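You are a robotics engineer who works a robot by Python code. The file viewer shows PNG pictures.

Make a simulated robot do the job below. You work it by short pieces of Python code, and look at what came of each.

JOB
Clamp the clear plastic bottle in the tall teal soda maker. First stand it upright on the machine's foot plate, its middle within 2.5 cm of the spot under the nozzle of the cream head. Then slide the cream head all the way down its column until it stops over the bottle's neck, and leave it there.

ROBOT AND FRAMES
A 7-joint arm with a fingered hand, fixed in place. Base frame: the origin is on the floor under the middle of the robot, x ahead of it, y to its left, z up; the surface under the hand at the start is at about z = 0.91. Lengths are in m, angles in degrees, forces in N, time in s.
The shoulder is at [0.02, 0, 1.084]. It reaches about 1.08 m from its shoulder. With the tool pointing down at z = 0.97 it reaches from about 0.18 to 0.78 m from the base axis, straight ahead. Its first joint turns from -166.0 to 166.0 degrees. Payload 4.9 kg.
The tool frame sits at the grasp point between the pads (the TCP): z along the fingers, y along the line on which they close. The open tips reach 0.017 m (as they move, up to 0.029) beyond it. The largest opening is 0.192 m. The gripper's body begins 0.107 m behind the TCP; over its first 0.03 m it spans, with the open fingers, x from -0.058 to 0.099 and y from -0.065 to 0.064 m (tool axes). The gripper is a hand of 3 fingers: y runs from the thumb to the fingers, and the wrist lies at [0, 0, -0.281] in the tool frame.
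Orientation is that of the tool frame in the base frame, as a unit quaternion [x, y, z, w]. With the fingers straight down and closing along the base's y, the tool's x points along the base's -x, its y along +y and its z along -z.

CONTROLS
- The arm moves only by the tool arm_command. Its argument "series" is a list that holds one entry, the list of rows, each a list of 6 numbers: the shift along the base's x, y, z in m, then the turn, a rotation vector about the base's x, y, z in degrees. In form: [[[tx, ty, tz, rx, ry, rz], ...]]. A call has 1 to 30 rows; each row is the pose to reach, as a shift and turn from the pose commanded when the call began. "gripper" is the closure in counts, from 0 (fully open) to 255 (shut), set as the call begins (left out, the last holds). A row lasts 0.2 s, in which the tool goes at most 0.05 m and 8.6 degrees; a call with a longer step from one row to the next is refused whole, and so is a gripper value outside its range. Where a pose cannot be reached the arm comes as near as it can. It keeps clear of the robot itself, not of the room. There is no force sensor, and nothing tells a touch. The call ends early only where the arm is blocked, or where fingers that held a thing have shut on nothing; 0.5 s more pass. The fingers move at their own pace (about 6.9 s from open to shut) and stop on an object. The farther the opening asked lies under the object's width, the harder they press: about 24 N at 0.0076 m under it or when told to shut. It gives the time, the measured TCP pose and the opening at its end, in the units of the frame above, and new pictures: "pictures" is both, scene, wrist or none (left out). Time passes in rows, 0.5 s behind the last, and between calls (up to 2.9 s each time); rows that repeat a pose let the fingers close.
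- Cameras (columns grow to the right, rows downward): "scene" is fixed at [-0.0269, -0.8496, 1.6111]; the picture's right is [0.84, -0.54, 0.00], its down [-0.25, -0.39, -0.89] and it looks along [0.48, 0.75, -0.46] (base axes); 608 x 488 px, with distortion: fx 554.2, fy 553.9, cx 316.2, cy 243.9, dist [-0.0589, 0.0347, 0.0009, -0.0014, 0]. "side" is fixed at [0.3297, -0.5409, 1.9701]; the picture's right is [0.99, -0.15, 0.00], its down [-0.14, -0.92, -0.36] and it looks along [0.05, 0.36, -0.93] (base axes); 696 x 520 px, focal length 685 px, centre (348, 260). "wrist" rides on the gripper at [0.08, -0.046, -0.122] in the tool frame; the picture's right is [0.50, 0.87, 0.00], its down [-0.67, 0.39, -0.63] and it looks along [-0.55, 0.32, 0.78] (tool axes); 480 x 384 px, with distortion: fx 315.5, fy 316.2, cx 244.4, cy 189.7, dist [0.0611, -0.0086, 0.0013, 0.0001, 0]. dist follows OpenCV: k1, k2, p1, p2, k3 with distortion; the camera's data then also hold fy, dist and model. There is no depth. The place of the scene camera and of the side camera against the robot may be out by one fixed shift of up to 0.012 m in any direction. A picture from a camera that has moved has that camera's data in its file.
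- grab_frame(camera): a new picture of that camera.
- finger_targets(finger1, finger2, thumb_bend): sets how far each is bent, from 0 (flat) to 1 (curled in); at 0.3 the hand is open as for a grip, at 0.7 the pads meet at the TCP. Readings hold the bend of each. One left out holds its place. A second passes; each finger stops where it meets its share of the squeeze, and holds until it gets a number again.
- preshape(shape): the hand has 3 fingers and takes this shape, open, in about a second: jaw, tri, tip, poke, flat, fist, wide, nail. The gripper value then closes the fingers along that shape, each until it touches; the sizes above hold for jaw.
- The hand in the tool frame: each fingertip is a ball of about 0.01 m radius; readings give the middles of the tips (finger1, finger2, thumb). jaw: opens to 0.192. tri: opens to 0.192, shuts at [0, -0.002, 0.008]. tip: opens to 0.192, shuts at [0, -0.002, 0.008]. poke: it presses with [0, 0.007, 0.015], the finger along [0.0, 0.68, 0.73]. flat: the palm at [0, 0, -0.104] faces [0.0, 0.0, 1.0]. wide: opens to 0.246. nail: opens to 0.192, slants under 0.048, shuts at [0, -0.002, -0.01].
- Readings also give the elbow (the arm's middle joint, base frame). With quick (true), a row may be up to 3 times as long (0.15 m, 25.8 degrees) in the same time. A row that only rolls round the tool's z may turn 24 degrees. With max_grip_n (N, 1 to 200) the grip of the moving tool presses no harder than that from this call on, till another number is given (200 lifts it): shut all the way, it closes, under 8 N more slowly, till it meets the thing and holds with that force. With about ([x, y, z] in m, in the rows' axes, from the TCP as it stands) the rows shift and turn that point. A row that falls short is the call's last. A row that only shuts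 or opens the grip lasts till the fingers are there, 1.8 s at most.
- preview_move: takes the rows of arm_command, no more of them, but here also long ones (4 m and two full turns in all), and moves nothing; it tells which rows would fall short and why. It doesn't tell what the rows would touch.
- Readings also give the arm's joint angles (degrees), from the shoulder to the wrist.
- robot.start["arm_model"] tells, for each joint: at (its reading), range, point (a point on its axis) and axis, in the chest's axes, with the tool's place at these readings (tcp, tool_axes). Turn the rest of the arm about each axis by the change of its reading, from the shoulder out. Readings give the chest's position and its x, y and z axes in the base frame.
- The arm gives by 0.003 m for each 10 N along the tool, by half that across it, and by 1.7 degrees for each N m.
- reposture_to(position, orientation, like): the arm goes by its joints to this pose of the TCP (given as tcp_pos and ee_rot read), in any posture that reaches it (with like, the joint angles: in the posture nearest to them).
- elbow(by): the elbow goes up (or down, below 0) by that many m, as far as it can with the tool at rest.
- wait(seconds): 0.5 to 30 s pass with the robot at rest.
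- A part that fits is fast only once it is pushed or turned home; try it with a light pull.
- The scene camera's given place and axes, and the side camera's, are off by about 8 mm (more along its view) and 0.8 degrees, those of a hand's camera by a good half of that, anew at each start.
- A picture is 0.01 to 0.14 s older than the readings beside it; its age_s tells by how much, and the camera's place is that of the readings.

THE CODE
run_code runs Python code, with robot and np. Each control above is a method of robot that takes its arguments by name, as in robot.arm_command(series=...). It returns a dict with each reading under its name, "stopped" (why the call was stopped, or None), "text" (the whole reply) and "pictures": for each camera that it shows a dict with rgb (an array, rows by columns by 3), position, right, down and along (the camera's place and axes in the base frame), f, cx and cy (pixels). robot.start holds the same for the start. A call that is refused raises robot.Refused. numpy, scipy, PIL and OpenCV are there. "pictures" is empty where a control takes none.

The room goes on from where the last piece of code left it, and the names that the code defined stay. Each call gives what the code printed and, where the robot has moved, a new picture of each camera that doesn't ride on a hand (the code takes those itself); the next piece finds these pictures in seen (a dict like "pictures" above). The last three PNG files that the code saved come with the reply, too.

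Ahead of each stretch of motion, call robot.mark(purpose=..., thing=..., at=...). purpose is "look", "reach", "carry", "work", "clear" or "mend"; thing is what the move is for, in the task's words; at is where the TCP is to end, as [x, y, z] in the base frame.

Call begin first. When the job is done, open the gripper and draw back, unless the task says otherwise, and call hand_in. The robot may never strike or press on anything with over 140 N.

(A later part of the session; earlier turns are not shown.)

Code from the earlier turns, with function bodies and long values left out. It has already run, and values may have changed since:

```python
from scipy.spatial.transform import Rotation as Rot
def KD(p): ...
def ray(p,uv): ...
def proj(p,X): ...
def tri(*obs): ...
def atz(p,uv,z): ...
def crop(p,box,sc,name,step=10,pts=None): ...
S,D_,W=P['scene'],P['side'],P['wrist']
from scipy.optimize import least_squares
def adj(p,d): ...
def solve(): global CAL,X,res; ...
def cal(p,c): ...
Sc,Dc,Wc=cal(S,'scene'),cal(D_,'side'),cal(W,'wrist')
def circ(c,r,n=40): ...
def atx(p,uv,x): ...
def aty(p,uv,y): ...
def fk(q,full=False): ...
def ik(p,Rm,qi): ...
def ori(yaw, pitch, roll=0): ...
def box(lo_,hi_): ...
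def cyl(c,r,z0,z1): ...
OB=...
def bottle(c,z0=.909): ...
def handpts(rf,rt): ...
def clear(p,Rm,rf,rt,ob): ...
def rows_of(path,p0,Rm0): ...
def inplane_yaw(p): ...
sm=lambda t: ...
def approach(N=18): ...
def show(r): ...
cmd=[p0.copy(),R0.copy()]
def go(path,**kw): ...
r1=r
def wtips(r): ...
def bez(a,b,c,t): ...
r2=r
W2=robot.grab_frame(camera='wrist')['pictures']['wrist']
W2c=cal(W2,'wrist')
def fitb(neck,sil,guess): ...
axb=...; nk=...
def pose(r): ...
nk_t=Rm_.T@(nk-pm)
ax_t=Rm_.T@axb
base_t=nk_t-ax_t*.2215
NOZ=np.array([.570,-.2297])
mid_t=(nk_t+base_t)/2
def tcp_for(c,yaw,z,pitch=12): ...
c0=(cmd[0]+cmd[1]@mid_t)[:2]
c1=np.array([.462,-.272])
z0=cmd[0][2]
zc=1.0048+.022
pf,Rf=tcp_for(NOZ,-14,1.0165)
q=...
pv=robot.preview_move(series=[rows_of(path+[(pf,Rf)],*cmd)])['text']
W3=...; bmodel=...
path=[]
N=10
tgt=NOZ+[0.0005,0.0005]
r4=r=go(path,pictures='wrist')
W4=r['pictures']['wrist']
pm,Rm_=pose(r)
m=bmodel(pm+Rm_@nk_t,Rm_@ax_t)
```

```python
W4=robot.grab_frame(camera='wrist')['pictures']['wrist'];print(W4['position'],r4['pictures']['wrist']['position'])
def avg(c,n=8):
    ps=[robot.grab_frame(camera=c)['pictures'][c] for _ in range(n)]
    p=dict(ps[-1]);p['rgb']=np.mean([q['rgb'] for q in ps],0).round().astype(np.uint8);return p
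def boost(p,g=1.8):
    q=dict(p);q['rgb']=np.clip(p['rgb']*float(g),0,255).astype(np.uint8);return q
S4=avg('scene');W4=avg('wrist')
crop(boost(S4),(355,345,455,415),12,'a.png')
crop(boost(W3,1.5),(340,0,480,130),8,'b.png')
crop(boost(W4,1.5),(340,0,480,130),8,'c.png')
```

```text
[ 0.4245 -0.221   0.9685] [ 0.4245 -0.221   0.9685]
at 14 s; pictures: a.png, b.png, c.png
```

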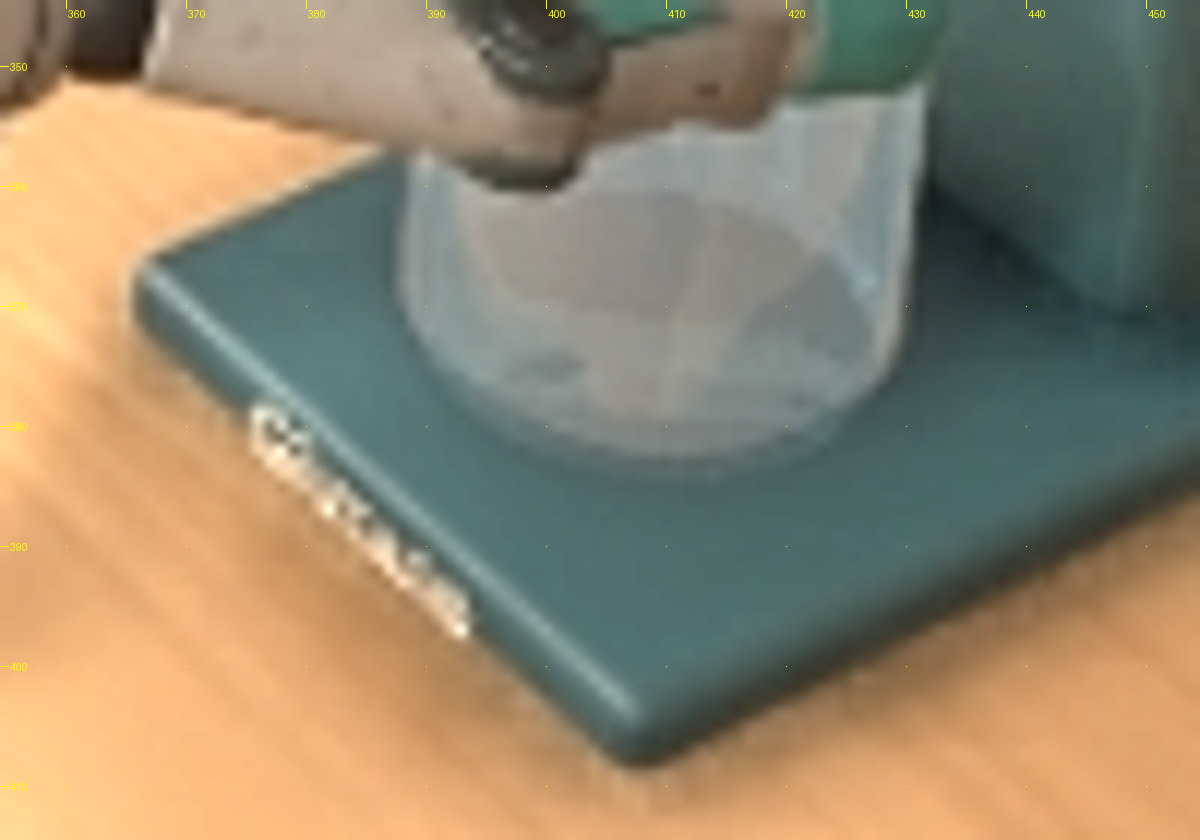

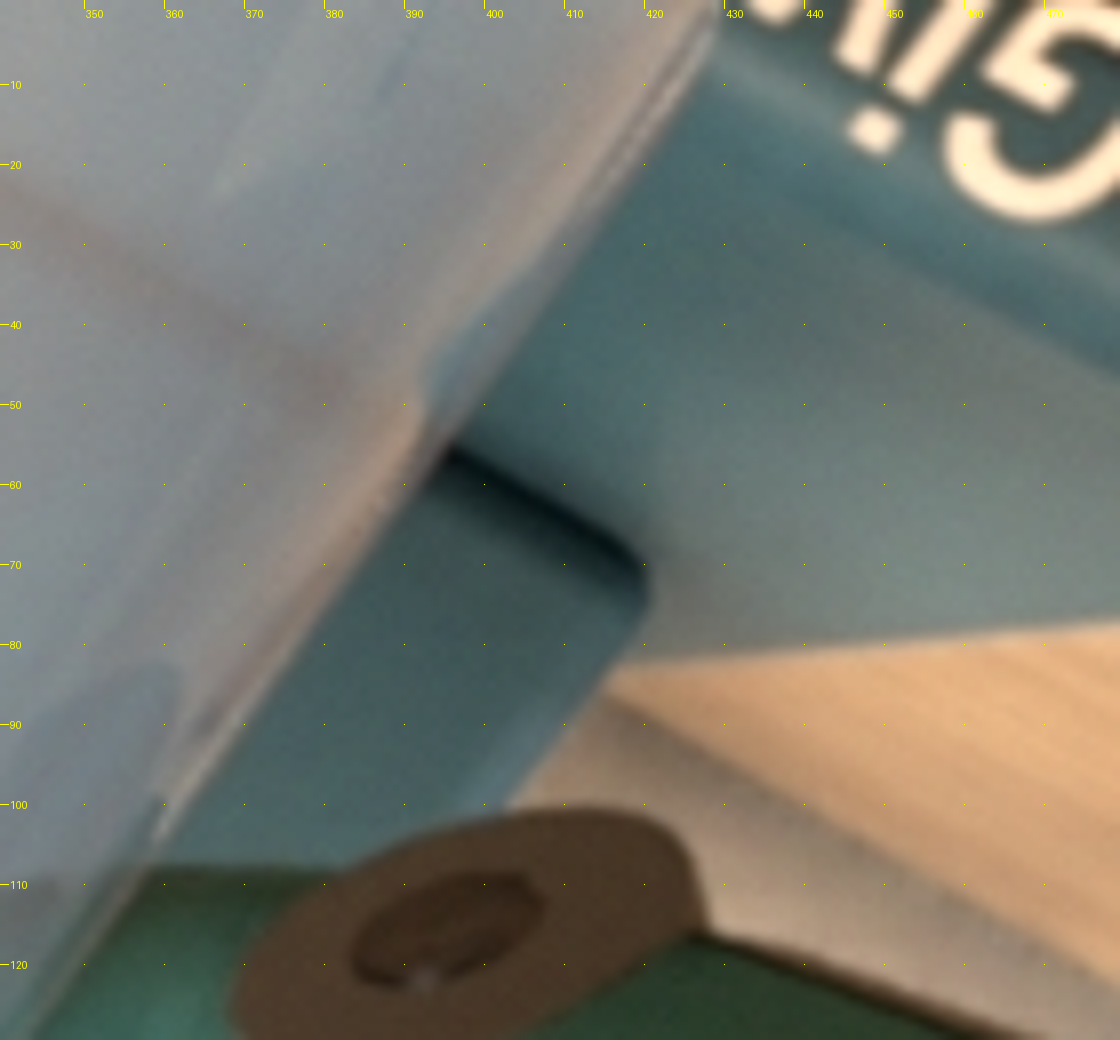

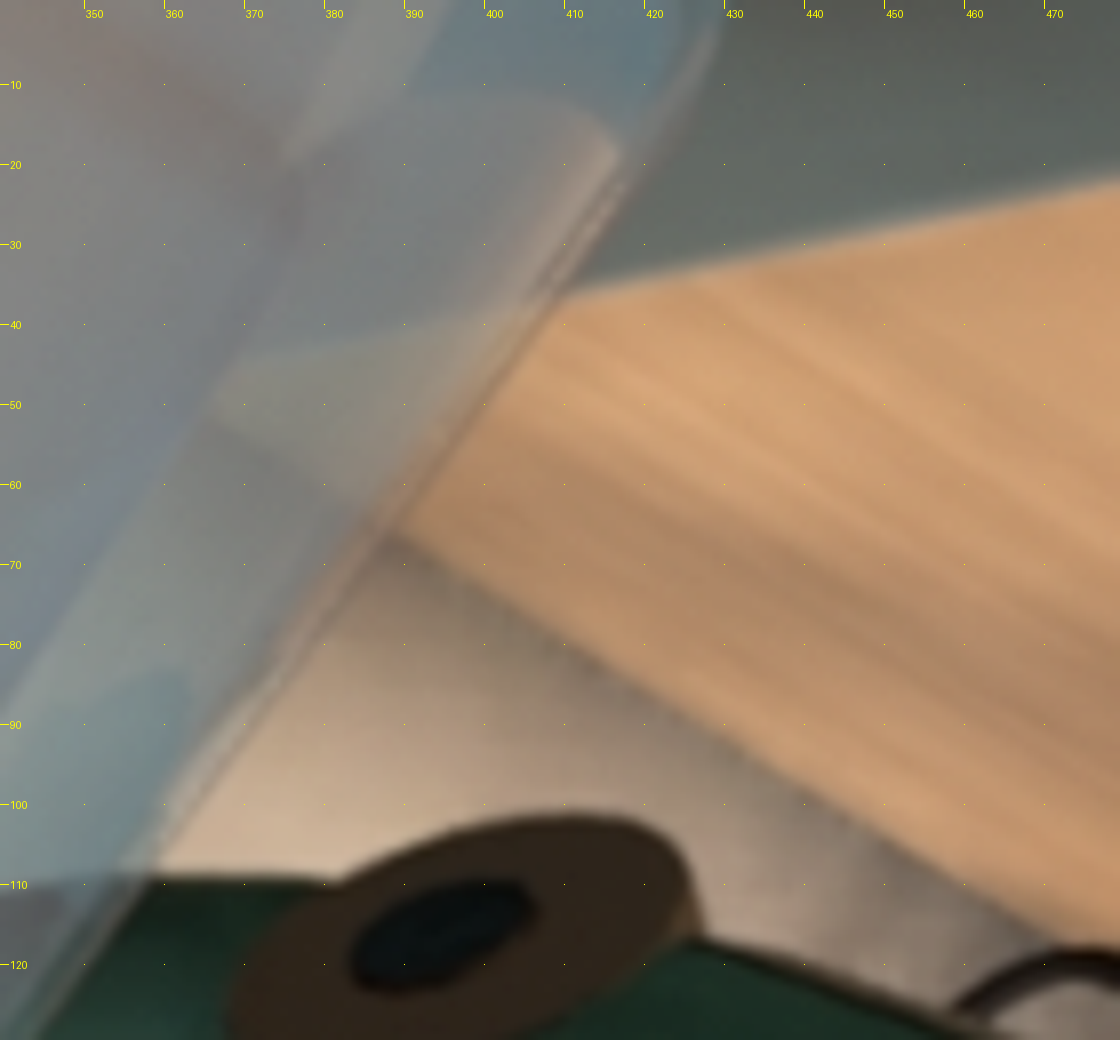

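```python
W3c,W4c=cal(W3,'wrist'),cal(W4,'wrist')
def line2(obs,axis):
    # a line parallel to a base axis seen in several views
    k=[i for i in range(3) if i!=axis];A=[];b=[]
    for p,uv in obs:
        o,d=ray(p,uv);d=d[k]/np.linalg.norm(d[k]);n=np.array([-d[1],d[0]]);A.append(n);b.append(n@o[k])
    x=np.linalg.lstsq(np.array(A),np.array(b),rcond=None)[0];return x.round(4),(np.array(A)@x-b).round(4)
print('plate left edge y,z',line2([(W3c,(420,82)),(W3c,(478,77.2)),(W4c,(412,35.7)),(W4c,(478,22)),(Dc,(440,268)),(Sc,(380,359.7))],0))
print('col base x,z',line2([(W3c,(405,61)),(Dc,(499,297))],1))
print('wall x,z',line2([(W3c,(450,106)),(W4c,(430,93)),(Wc,(240,231.5)),(Wc,(40,158))],1))
crop(boost(W4,1.8),(70,280,190,384),9,'a.png')
crop(boost(S4,1.3),(390,245,445,295),18,'b.png')
crop(boost(W2,1.8),(70,280,190,384),9,'c.png')
```

```text
plate left edge y,z (array([-0.164 ,  0.9195]), array([ 0.0007, -0.    ,  0.    , -0.0002,  0.0003, -0.0008]))
col base x,z (array([0.6315, 0.9249]), array([-0., -0.]))
wall x,z (array([0.8825, 0.9076]), array([ 0.0014, -0.0014,  0.004 , -0.004 ]))
at 14 s; pictures: a.png, b.png, c.png
```

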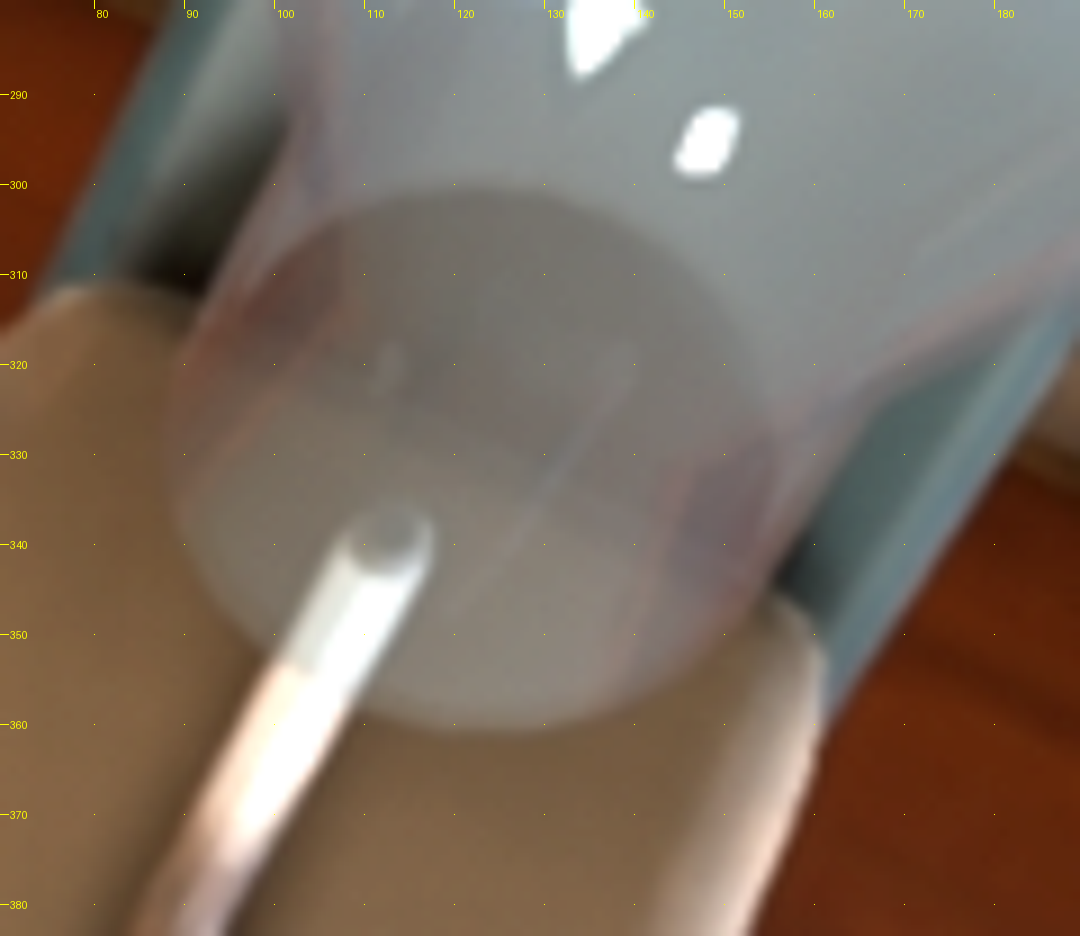

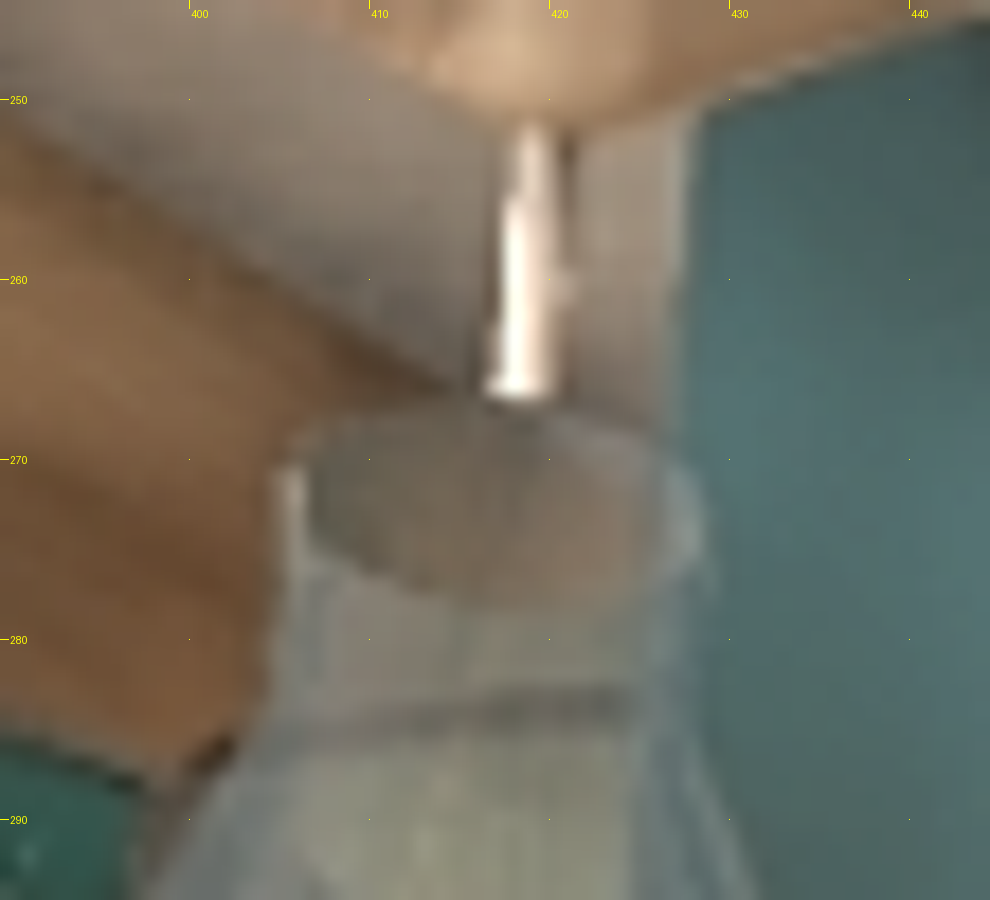

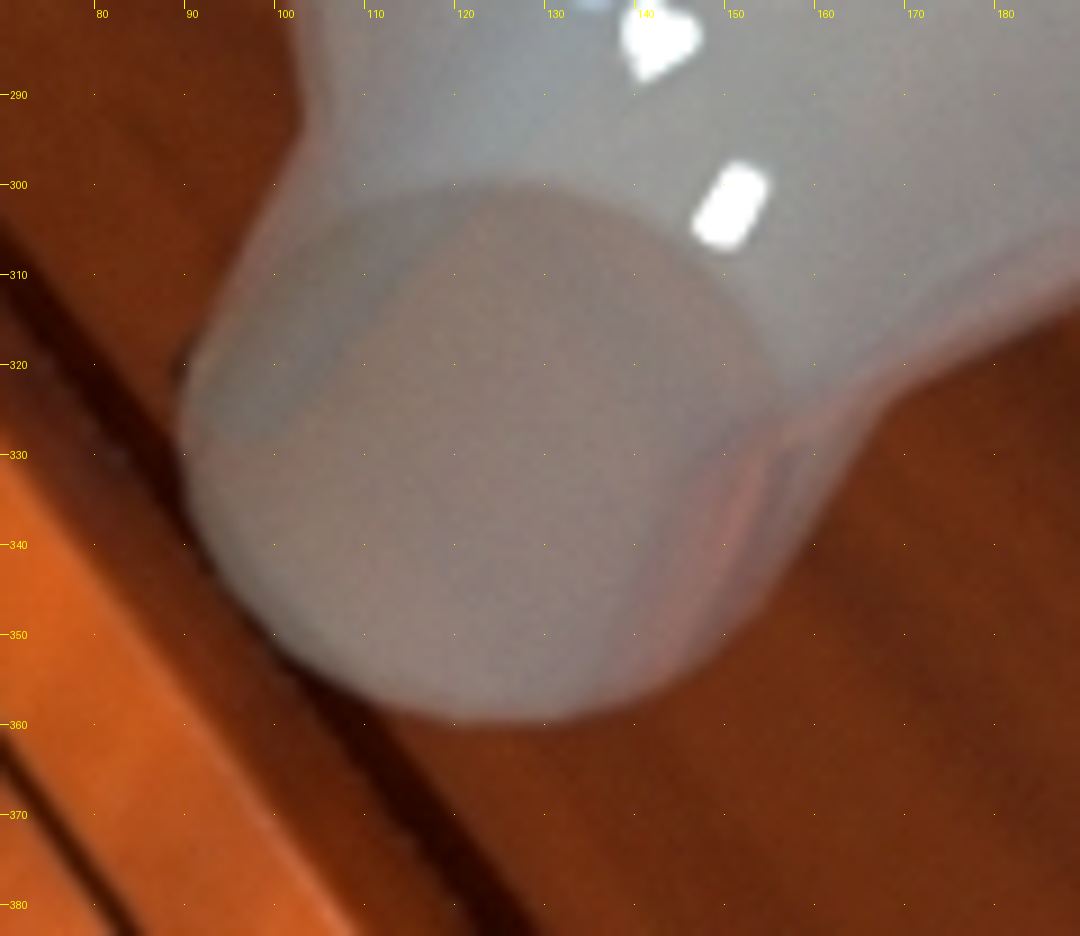

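```python
path=[(cmd[0]+np.array([0,-.001,-.0045])*t,cmd[1]) for t in (.55,1)]
r5=r=go(path,pictures='wrist');W5=avg('wrist');S5=avg('scene')
crop(boost(W5,1.8),(70,280,190,384),9,'a.png')
crop(boost(S5,1.3),(390,245,445,295),18,'b.png')
crop(boost(S5),(355,345,455,415),12,'c.png')
```

```text
{'stopped': None, 'clock': 14.7, 'tcp_pos': [0.5683, -0.2104, 1.0189], 'ee_rot': [0.092, 0.771, -0.08, 0.625], 'opening': 0.0804, 'bend': [0.55, 0.54, 0.56], 'fingertips': [[0.0355, 0.0287, 0.0086], [-0.0389, 0.0284, 0.0078], [-0.001, -0.0609, 0.0153]], 'joint angles': [14.5, -43.2, 69.8, 110.7, -0.5, -35.3, -90.2]}
err [0.0013 0.0016 0.0079] [-0.59 -0.39  0.  ]
at 15 s; pictures: scene, side, a.png, b.png, c.png
```

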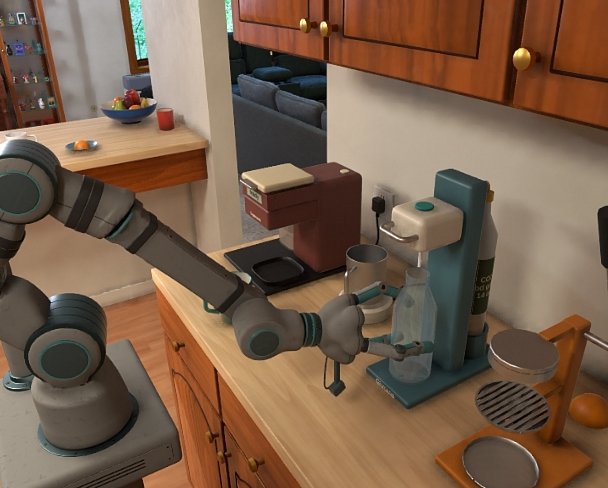

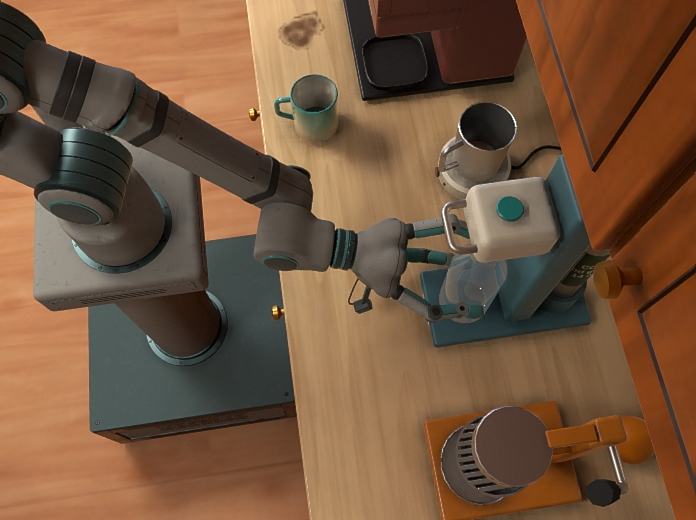

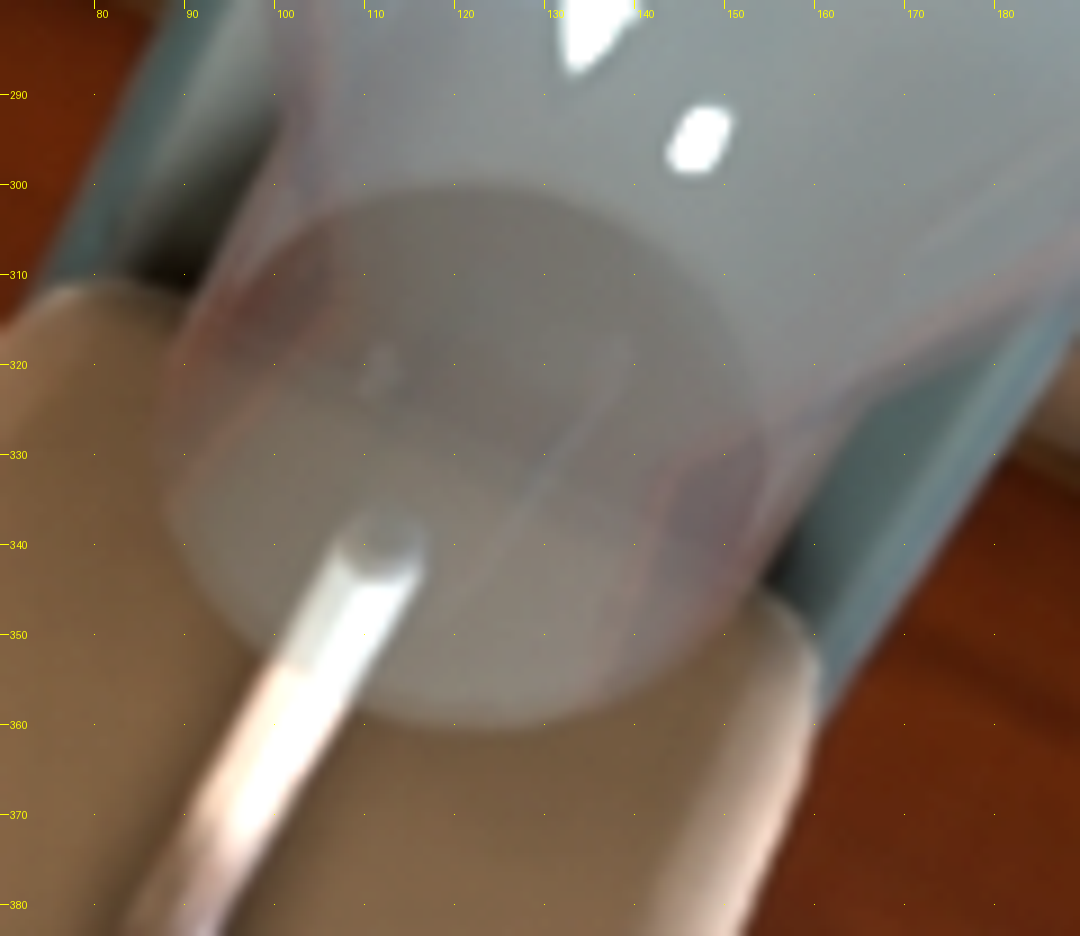

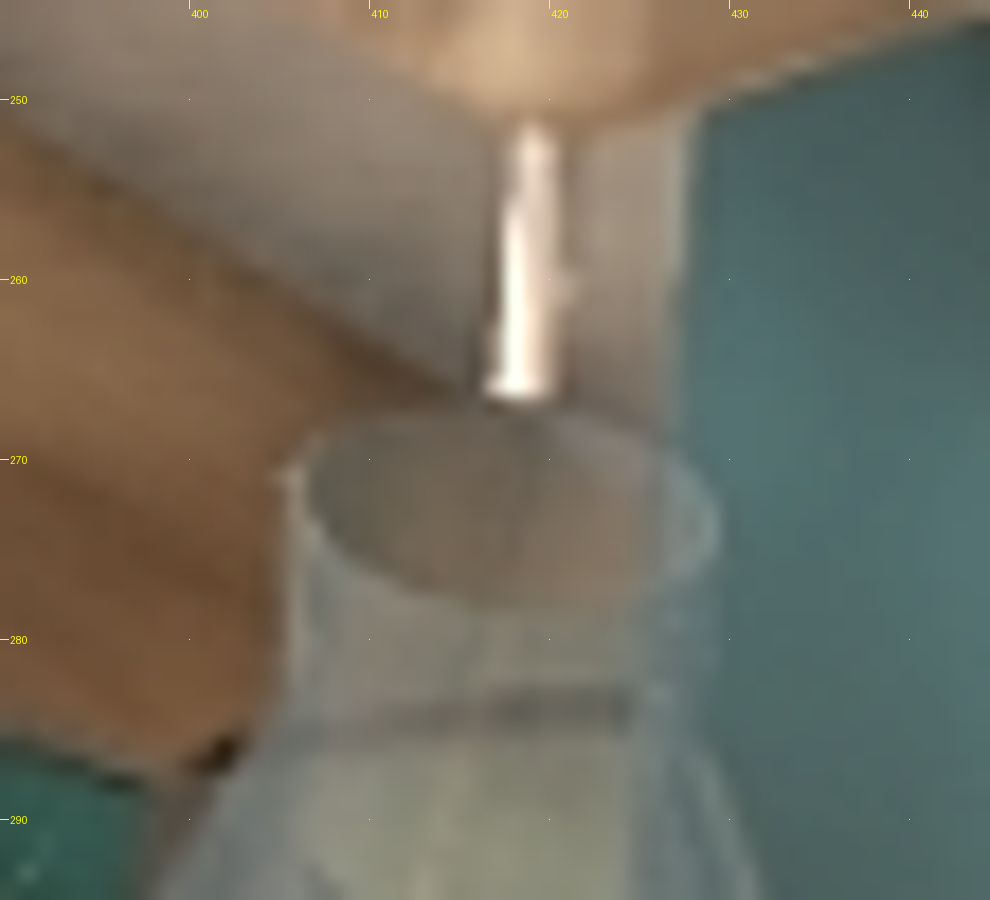

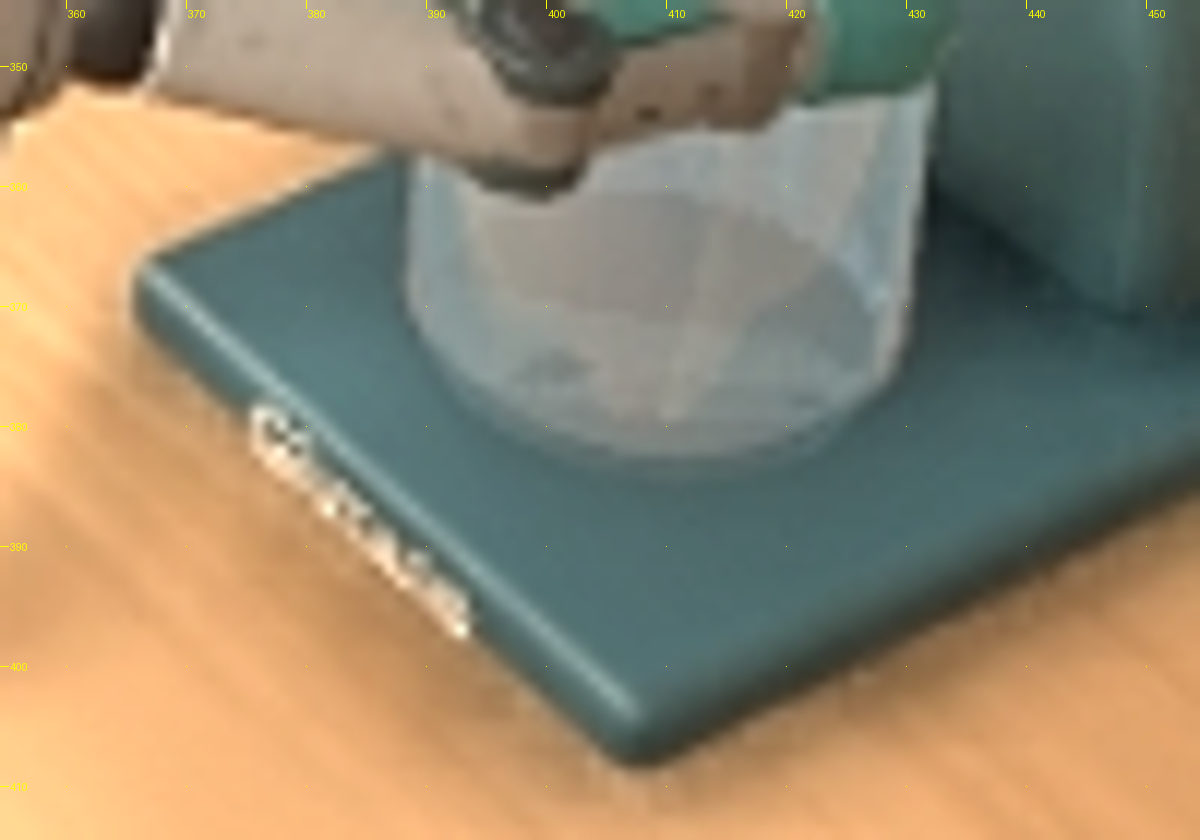

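```python
Rr=cmd[1].copy()
pback=cmd[0]-Rr[:,2]*.095+Rr[:,1]*.004+np.array([0,0,.02])
robot.mark(purpose='clear',thing='clear plastic bottle',at=pback.round(3).tolist())
r6=r=robot.finger_targets(finger1=.42,finger2=.42,thumb_bend=.38);show(r)
W6=avg('wrist',3);S6=avg('scene',3)
crop(boost(W6,1.4),(0,0,480,384),2,'a.png',step=40)
crop(boost(S6,1.2),(320,220,490,420),5,'b.png',pts=proj(Sc,bmodel(np.r_[NOZ,1.1455],np.array([0,0,1.]))))
tp=wtips(r);print(tp,np.linalg.norm(tp[:,:2]-NOZ,axis=1))
```

```text
{'stopped': None, 'clock': 16.0, 'tcp_pos': [0.5666, -0.2108, 1.011], 'ee_rot': [0.096, 0.773, -0.077, 0.622], 'opening': 0.1281, 'bend': [0.42, 0.42, 0.39], 'fingertips': [[0.066, 0.0393, 0.0075], [-0.067, 0.0389, 0.0068], [-0.0003, -0.0882, 0.0088]], 'joint angles': [14.7, -42.7, 70.4, 110.5, -1.1, -35.7, -89.2]}
[[ 0.56961413 -0.17100523  0.94493919]
 [ 0.59644414 -0.17822872  1.07500695]
 [ 0.55344969 -0.29844246  1.00937591]] [0.05869604 0.05786696 0.07070671]
at 16 s; pictures: scene, side, a.png, b.png
```

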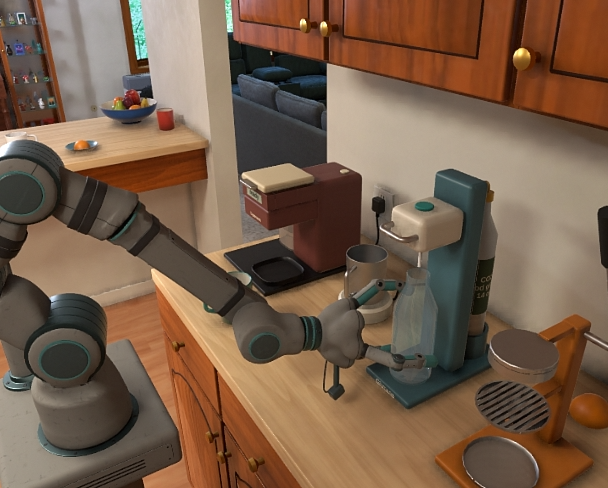

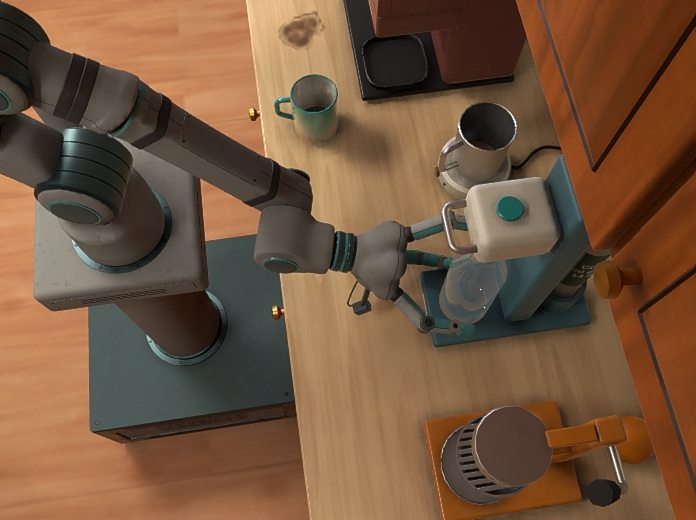

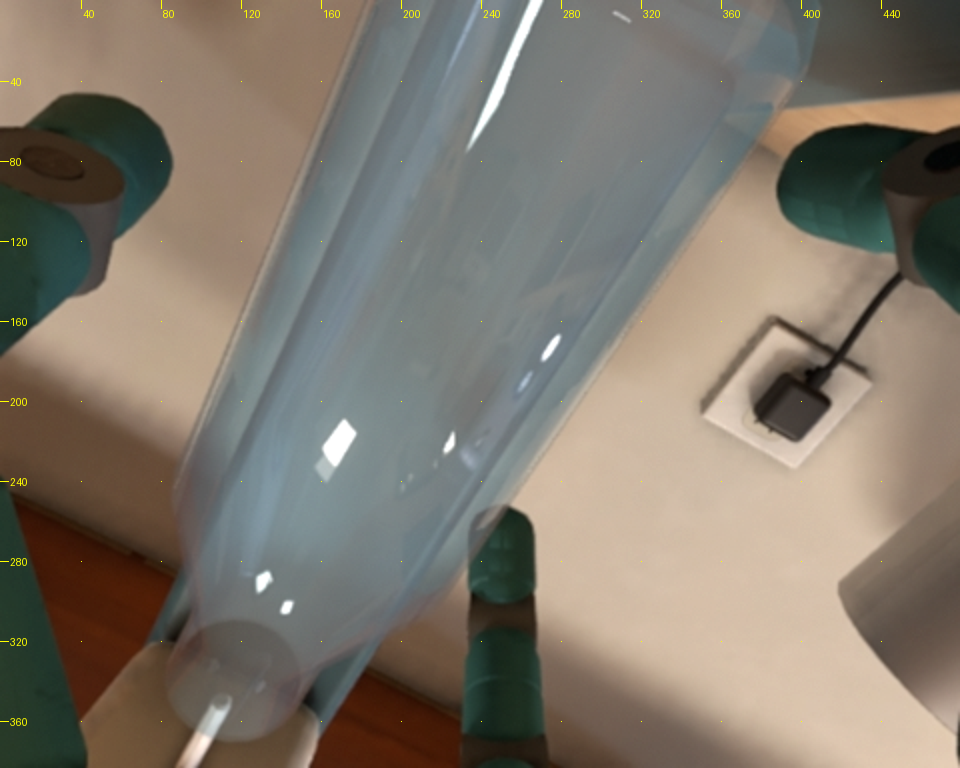

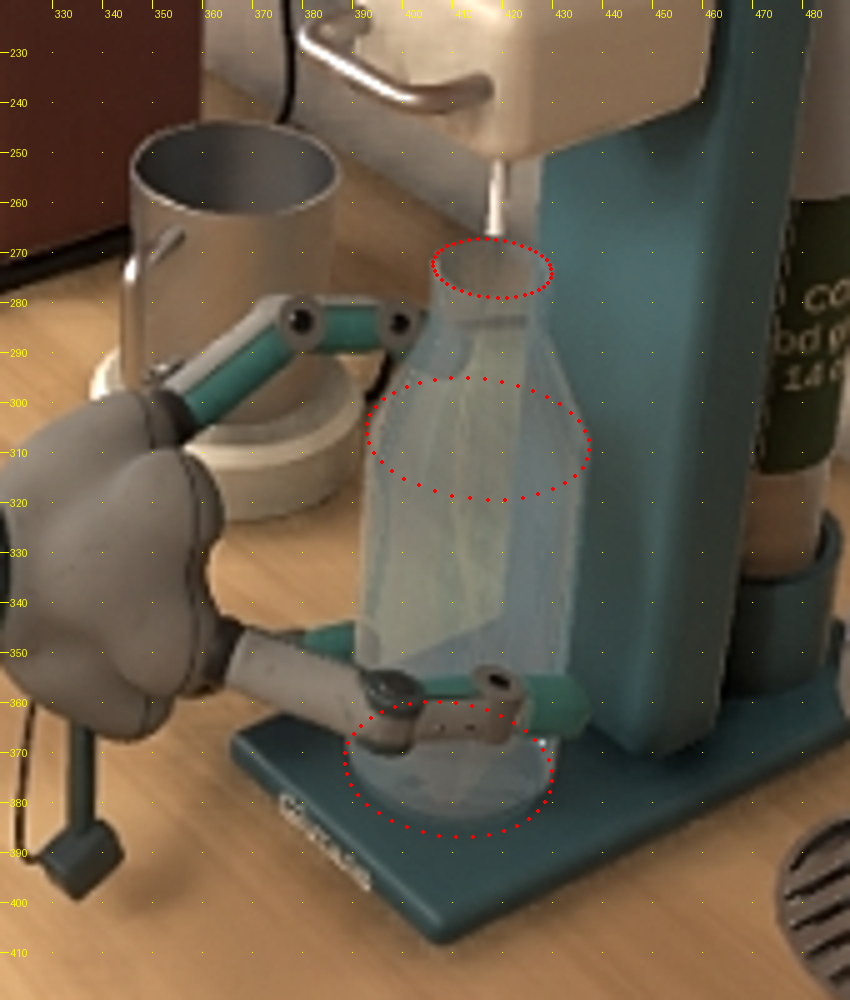

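```python
from scipy.spatial.transform import Slerp
ob=dict(OB,bottle=bottle(NOZ,.924))
ps=cmd[0].copy()
pathA=[(bez(ps,ps-Rr[:,2]*.04+Rr[:,1]*.006+[0,0,.006],pback,t),Rr) for t in (.08,.28,.55,.82,1)]
BAR=np.array([.502,-.2295,1.2383])
Rh=ori(0,5,90);ph=BAR-Rh@np.array([0,-.005,.003]);phpre=ph-Rh[:,2]*.035
pathB=[];N=18
for i in range(1,N+1):
    t=.6*sm(i/N)+.4*i/N
    b=(1-t)**3*pback+3*t*(1-t)**2*np.array([.445,-.19,1.10])+3*t*t*(1-t)*np.array([.425,-.225,1.235])+t**3*phpre
    pathB.append((b,ori(-14*(1-t),12.4+(5-12.4)*t,90*t)))
q=np.array(r6['joint angles'])
for i,(p,Rm) in enumerate(pathA+pathB):
    q,e=ik(p,Rm,q);print(p.round(3),q.round(0),clear(p,Rm,.077,.088,ob)[:2],clear(p,Rm,.04,.04,ob)[:1] if i>=5 else '')
print(robot.preview_move(series=[rows_of(pathA+pathB+[(ph,Rh),(ph-[0,0,.1],Rh)],*cmd)])['text'])
```

```text
[ 0.561 -0.21   1.013] [ 15. -44.  70. 112.  -1. -36. -89.] [('bottle', 0.005), ('plate', 0.012)] 
[ 0.545 -0.204  1.02 ] [ 14. -47.  68. 116.  -1. -35. -89.] [('bottle', 0.008), ('plate', 0.019)] 
[ 0.522 -0.197  1.03 ] [ 14. -52.  65. 123.  -0. -33. -90.] [('bottle', 0.015), ('plate', 0.029)] 
[ 0.496 -0.19   1.042] [ 14. -57.  61. 129.  -0. -31. -90.] [('bottle', 0.032), ('plate', 0.043)] 
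[ 0.478 -0.186  1.051] [ 14. -61.  57. 134.  -1. -28. -89.] [('bottle', 0.048), ('plate', 0.056)] 
[ 0.475 -0.186  1.056] [ 15. -62.  56. 135.  -3. -28. -85.] [('bottle', 0.05), ('plate', 0.062)] [('bottle', 0.037)]
[ 0.472 -0.187  1.062] [ 16. -62.  55. 137.  -7. -28. -79.] [('bottle', 0.051), ('counter', 0.067)] [('bottle', 0.039)]
[ 0.468 -0.188  1.071] [ 18. -62.  53. 139. -12. -28. -71.] [('bottle', 0.055), ('head', 0.058)] [('bottle', 0.044)]
[ 0.463 -0.19   1.081] [ 21. -61.  50. 141. -18. -29. -61.] [('head', 0.047), ('bottle', 0.058)] [('bottle', 0.05)]
[ 0.458 -0.193  1.095] [ 24. -60.  46. 143. -25. -31. -50.] [('head', 0.039), ('handle', 0.056)] [('bottle', 0.054)]
[ 0.454 -0.196  1.11 ] [ 27. -57.  42. 145. -33. -33. -39.] [('head', 0.035), ('handle', 0.04)] [('bottle', 0.059)]
[ 0.45  -0.199  1.127] [ 31. -55.  37. 147. -41. -35. -27.] [('handle', 0.026), ('head', 0.038)] [('head', 0.055)]
[ 0.446 -0.203  1.145] [ 36. -54.  35. 147. -49. -38. -14.] [('handle', 0.016), ('head', 0.043)] [('handle', 0.047)]
[ 0.444 -0.208  1.163] [ 40. -53.  32. 147. -55. -40.  -3.] [('handle', 0.016), ('head', 0.047)] [('handle', 0.035)]
[ 0.443 -0.212  1.18 ] [ 43. -51.  29. 147. -60. -43.   7.] [('handle', 0.019), ('head', 0.05)] [('handle', 0.026)]
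[ 0.443 -0.216  1.196] [ 46. -49.  27. 146. -64. -46.  17.] [('handle', 0.025), ('head', 0.051)] [('handle', 0.023)]
[ 0.444 -0.219  1.211] [ 48. -47.  25. 145. -67. -48.  25.] [('handle', 0.03), ('head', 0.051)] [('handle', 0.022)]
[ 0.446 -0.223  1.223] [ 49. -45.  23. 144. -69. -50.  32.] [('handle', 0.035), ('head', 0.049)] [('handle', 0.021)]
[ 0.45  -0.225  1.232] [ 50. -43.  22. 143. -70. -51.  38.] [('handle', 0.038), ('head', 0.047)] [('handle', 0.017)]
[ 0.454 -0.227  1.238] [ 50. -42.  22. 142. -70. -52.  43.] [('handle', 0.037), ('head', 0.045)] [('handle', 0.013)]
[ 0.458 -0.228  1.243] [ 50. -40.  21. 141. -71. -53.  47.] [('handle', 0.038), ('head', 0.042)] [('handle', 0.013)]
[ 0.461 -0.229  1.245] [ 50. -39.  21. 141. -70. -53.  51.] [('handle', 0.039), ('head', 0.039)] [('handle', 0.013)]
[ 0.465 -0.23   1.247] [ 50. -39.  21. 140. -70. -54.  53.] [('head', 0.037), ('handle', 0.04)] [('handle', 0.014)]
would fall short: row 15, 16, 17, 18, 19, 20, 21, 22, 23, 24 (row 15: the arm would meet the robot's body; short by 0.008 m and 3.0 degrees; another posture of the arm reaches the last pose)
fingertips at the last pose, as now bent (base frame): [[0.511, -0.162, 1.182], [0.51, -0.295, 1.182], [0.5, -0.228, 1.056]]
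at 16 s; pictures: scene, side
```

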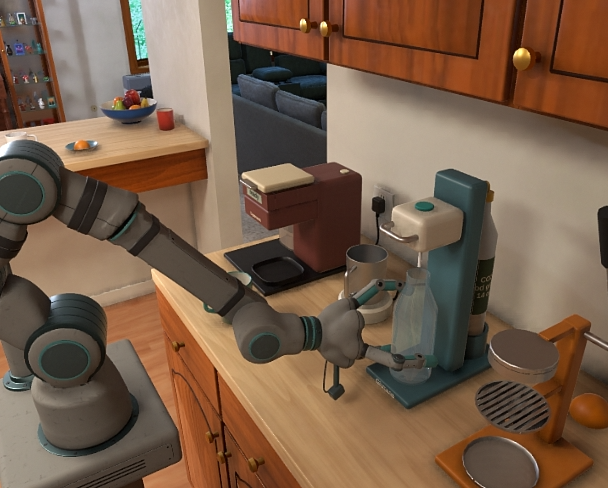

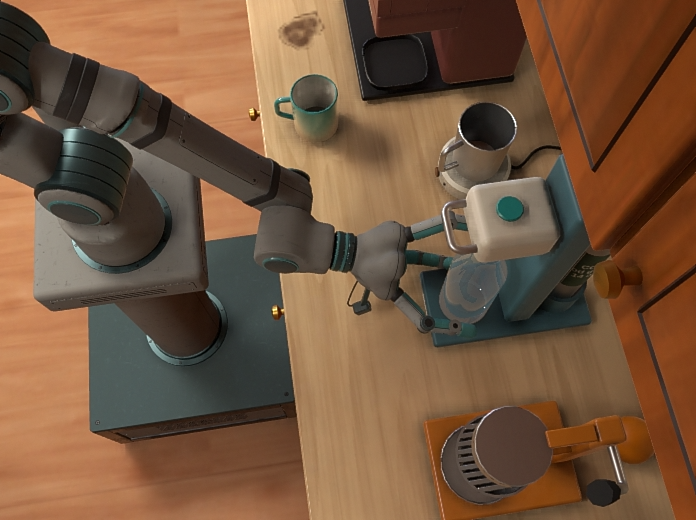

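```python
def planB(yaw,pit):
    Rh=ori(yaw,pit,90);ph=BAR-Rh@np.array([0,-.005,.003]);phpre=ph-Rh[:,2]*.035
    pathB=[];N=18
    for i in range(1,N+1):
        t=.6*sm(i/N)+.4*i/N
        b=(1-t)**3*pback+3*t*(1-t)**2*np.array([.443,-.18,1.10])+3*t*t*(1-t)*np.array([.422,-.215,1.235])+t**3*phpre
        pathB.append((b,ori(-14*(1-t)+yaw*t,12.4+(pit-12.4)*t,90*t)))
    return pathB,ph,Rh
for yaw,pit in ((-7,3),(-10,3)):
    pathB,ph,Rh=planB(yaw,pit)
    q=np.array(r6['joint angles']);print(yaw,pit)
    full=pathA+pathB+[(ph,Rh),(ph-[0,0,.05],Rh),(ph-[0,0,.1],Rh),(ph-[0,0,.07]-Rh[:,2]*.08,Rh)]
    for i,(p,Rm) in enumerate(full):
        q,e=ik(p,Rm,q)
        if i>5 and (i%2==0 or i>22):
            J=fk(q,True)[2];print(p.round(3),q.round(0),clear(p,Rm,.077,.088,ob)[:1],clear(p,Rm,.04,.04,ob)[:1],'mast',np.linalg.norm(J[2:4,:2]-[-.079,.171],axis=1).min().round(3))
    print(robot.preview_move(series=[rows_of(full,*cmd)])['text'])
```

```text
-7 3
[ 0.471 -0.185  1.062] [ 15. -63.  55. 137.  -4. -28. -81.] [('bottle', 0.053)] [('bottle', 0.04)] mast 0.139
[ 0.462 -0.186  1.081] [ 17. -64.  51. 140. -10. -27. -67.] [('head', 0.048)] [('bottle', 0.051)] mast 0.135
[ 0.452 -0.189  1.11 ] [ 21. -63.  44. 144. -21. -27. -47.] [('head', 0.037)] [('bottle', 0.061)] mast 0.123
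[ 0.445 -0.196  1.145] [ 28. -61.  38. 147. -35. -30. -23.] [('handle', 0.019)] [('handle', 0.049)] mast 0.106
[ 0.441 -0.204  1.18 ] [ 34. -60.  34. 147. -48. -33.   1.] [('handle', 0.024)] [('handle', 0.03)] mast 0.088
[ 0.442 -0.212  1.21 ] [ 39. -55.  29. 147. -55. -37.  19.] [('handle', 0.036)] [('handle', 0.026)] mast 0.072
[ 0.449 -0.218  1.231] [ 41. -51.  26. 145. -57. -40.  32.] [('handle', 0.039)] [('handle', 0.016)] mast 0.066
[ 0.457 -0.223  1.242] [ 41. -48.  25. 144. -56. -41.  40.] [('handle', 0.037)] [('handle', 0.01)] mast 0.067
[ 0.465 -0.225  1.245] [ 40. -47.  25. 142. -55. -42.  45.] [('head', 0.033)] [('handle', 0.012)] mast 0.071
[ 0.499 -0.229  1.243] [ 35. -42.  28. 137. -48. -39.  39.] [('head', 0.01)] [('head', -0.005)] mast 0.097
[ 0.499 -0.229  1.193] [ 34. -41.  33. 137. -41. -43.  31.] [('head', 0.009)] [('head', -0.005)] mast 0.105
[ 0.499 -0.229  1.143] [ 33. -38.  38. 137. -35. -49.  24.] [('bottle', 0.011)] [('bottle', 0.014)] mast 0.11
[ 0.42  -0.219  1.178] [ 47. -57.  37. 147. -57. -50.  42.] [('handle', 0.053)] [('handle', 0.054)] mast 0.046
would fall short: row 27 (row 27: the arm would meet the robot's body; short by 0.022 m and 0.0 degrees; no clear posture reaches the last pose from here; it does with the tool turned by [2.0, 10.0, 11.0] degrees about the base axes)
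fingertips at the last pose, as now bent (base frame): [[0.438, -0.154, 1.217], [0.421, -0.286, 1.217], [0.423, -0.219, 1.09]]
-10 3
[ 0.471 -0.185  1.062] [ 15. -63.  55. 137.  -3. -27. -82.] [('bottle', 0.052)] [('bottle', 0.04)] mast 0.14
[ 0.462 -0.186  1.081] [ 17. -65.  52. 140.  -7. -26. -69.] [('head', 0.048)] [('bottle', 0.052)] mast 0.137
[ 0.452 -0.189  1.11 ] [ 20. -65.  45. 143. -16. -25. -51.] [('head', 0.037)] [('bottle', 0.062)] mast 0.128
[ 0.445 -0.195  1.145] [ 25. -61.  37. 147. -28. -27. -28.] [('handle', 0.02)] [('handle', 0.049)] mast 0.114
[ 0.441 -0.203  1.18 ] [ 31. -61.  34. 147. -41. -29.  -3.] [('handle', 0.025)] [('handle', 0.03)] mast 0.098
[ 0.443 -0.211  1.21 ] [ 34. -57.  29. 147. -48. -32.  15.] [('handle', 0.037)] [('handle', 0.027)] mast 0.088
[ 0.449 -0.217  1.231] [ 36. -53.  26. 146. -50. -34.  28.] [('handle', 0.038)] [('handle', 0.014)] mast 0.081
[ 0.457 -0.221  1.242] [ 36. -51.  25. 144. -49. -35.  36.] [('handle', 0.037)] [('handle', 0.009)] mast 0.081
[ 0.465 -0.223  1.245] [ 35. -49.  25. 143. -47. -35.  40.] [('head', 0.03)] [('handle', 0.011)] mast 0.084
[ 0.499 -0.229  1.243] [ 30. -44.  28. 137. -39. -33.  33.] [('head', 0.008)] [('head', -0.007)] mast 0.103
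[ 0.499 -0.229  1.193] [ 29. -43.  33. 137. -32. -38.  25.] [('head', 0.008)] [('head', -0.007)] mast 0.111
[ 0.499 -0.229  1.143] [ 29. -41.  39. 137. -27. -45.  19.] [('bottle', 0.011)] [('bottle', 0.014)] mast 0.115
[ 0.421 -0.215  1.178] [ 41. -64.  40. 147. -51. -42.  41.] [('handle', 0.052)] [('handle', 0.052)] mast 0.064
every row is in reach
fingertips at the last pose, as now bent (base frame): [[0.442, -0.151, 1.217], [0.418, -0.281, 1.217], [0.424, -0.214, 1.09]]
at 16 s; pictures: scene, side
```

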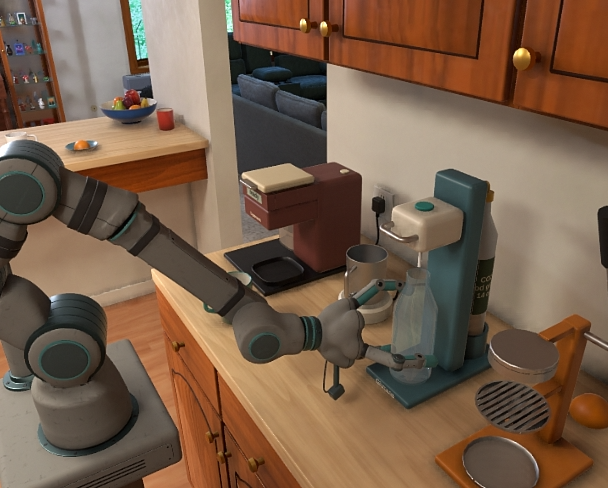

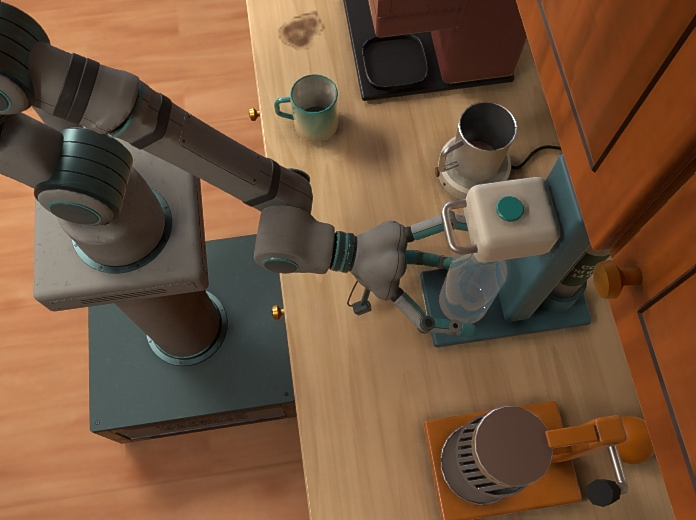

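```python
print('ped corner',tri((Sc,(126,339.5)),(Dc,(186,116))),tri((Sc,(176,430)),(Dc,(200,276))))
for z in (0,.5,.8,.911,.95,.98): print(z,atz(Sc,(17,381),z),proj(Dc,atz(Sc,(17,381),z)).round())
crop(boost(S,1.3),(0,170,140,430),4,'a.png',step=20)
crop(boost(seen['scene'],1.3),(0,100,140,430),3,'b.png',step=20)
crop(boost(seen['side'],1.3),(0,0,220,220),4,'c.png',step=20)
print(fk(np.array(r1['joint angles']),True)[2][2:4])
```

```text
ped corner (array([0.1436, 0.2114, 0.8973]), [0.0011, 0.0011]) (array([ 0.1467, -0.111 ,  0.9023]), [0.0027, 0.0027])
0 [-0.1544  1.4693  0.    ] [[137. -23.]]
0.5 [-0.1132  0.7568  0.5   ] [[109.  40.]]
0.8 [-0.0885  0.3293  0.8   ] [[ 78. 108.]]
0.911 [-0.0794  0.1711  0.911 ] [[ 61. 146.]]
0.95 [-0.0762  0.1155  0.95  ] [[ 54. 161.]]
0.98 [-0.0737  0.0728  0.98  ] [[ 48. 174.]]
[[-0.10245573  0.10414084  1.16742696]
 [-0.08753239  0.09152205  1.35159045]]
at 16 s; pictures: a.png, b.png, c.png
```

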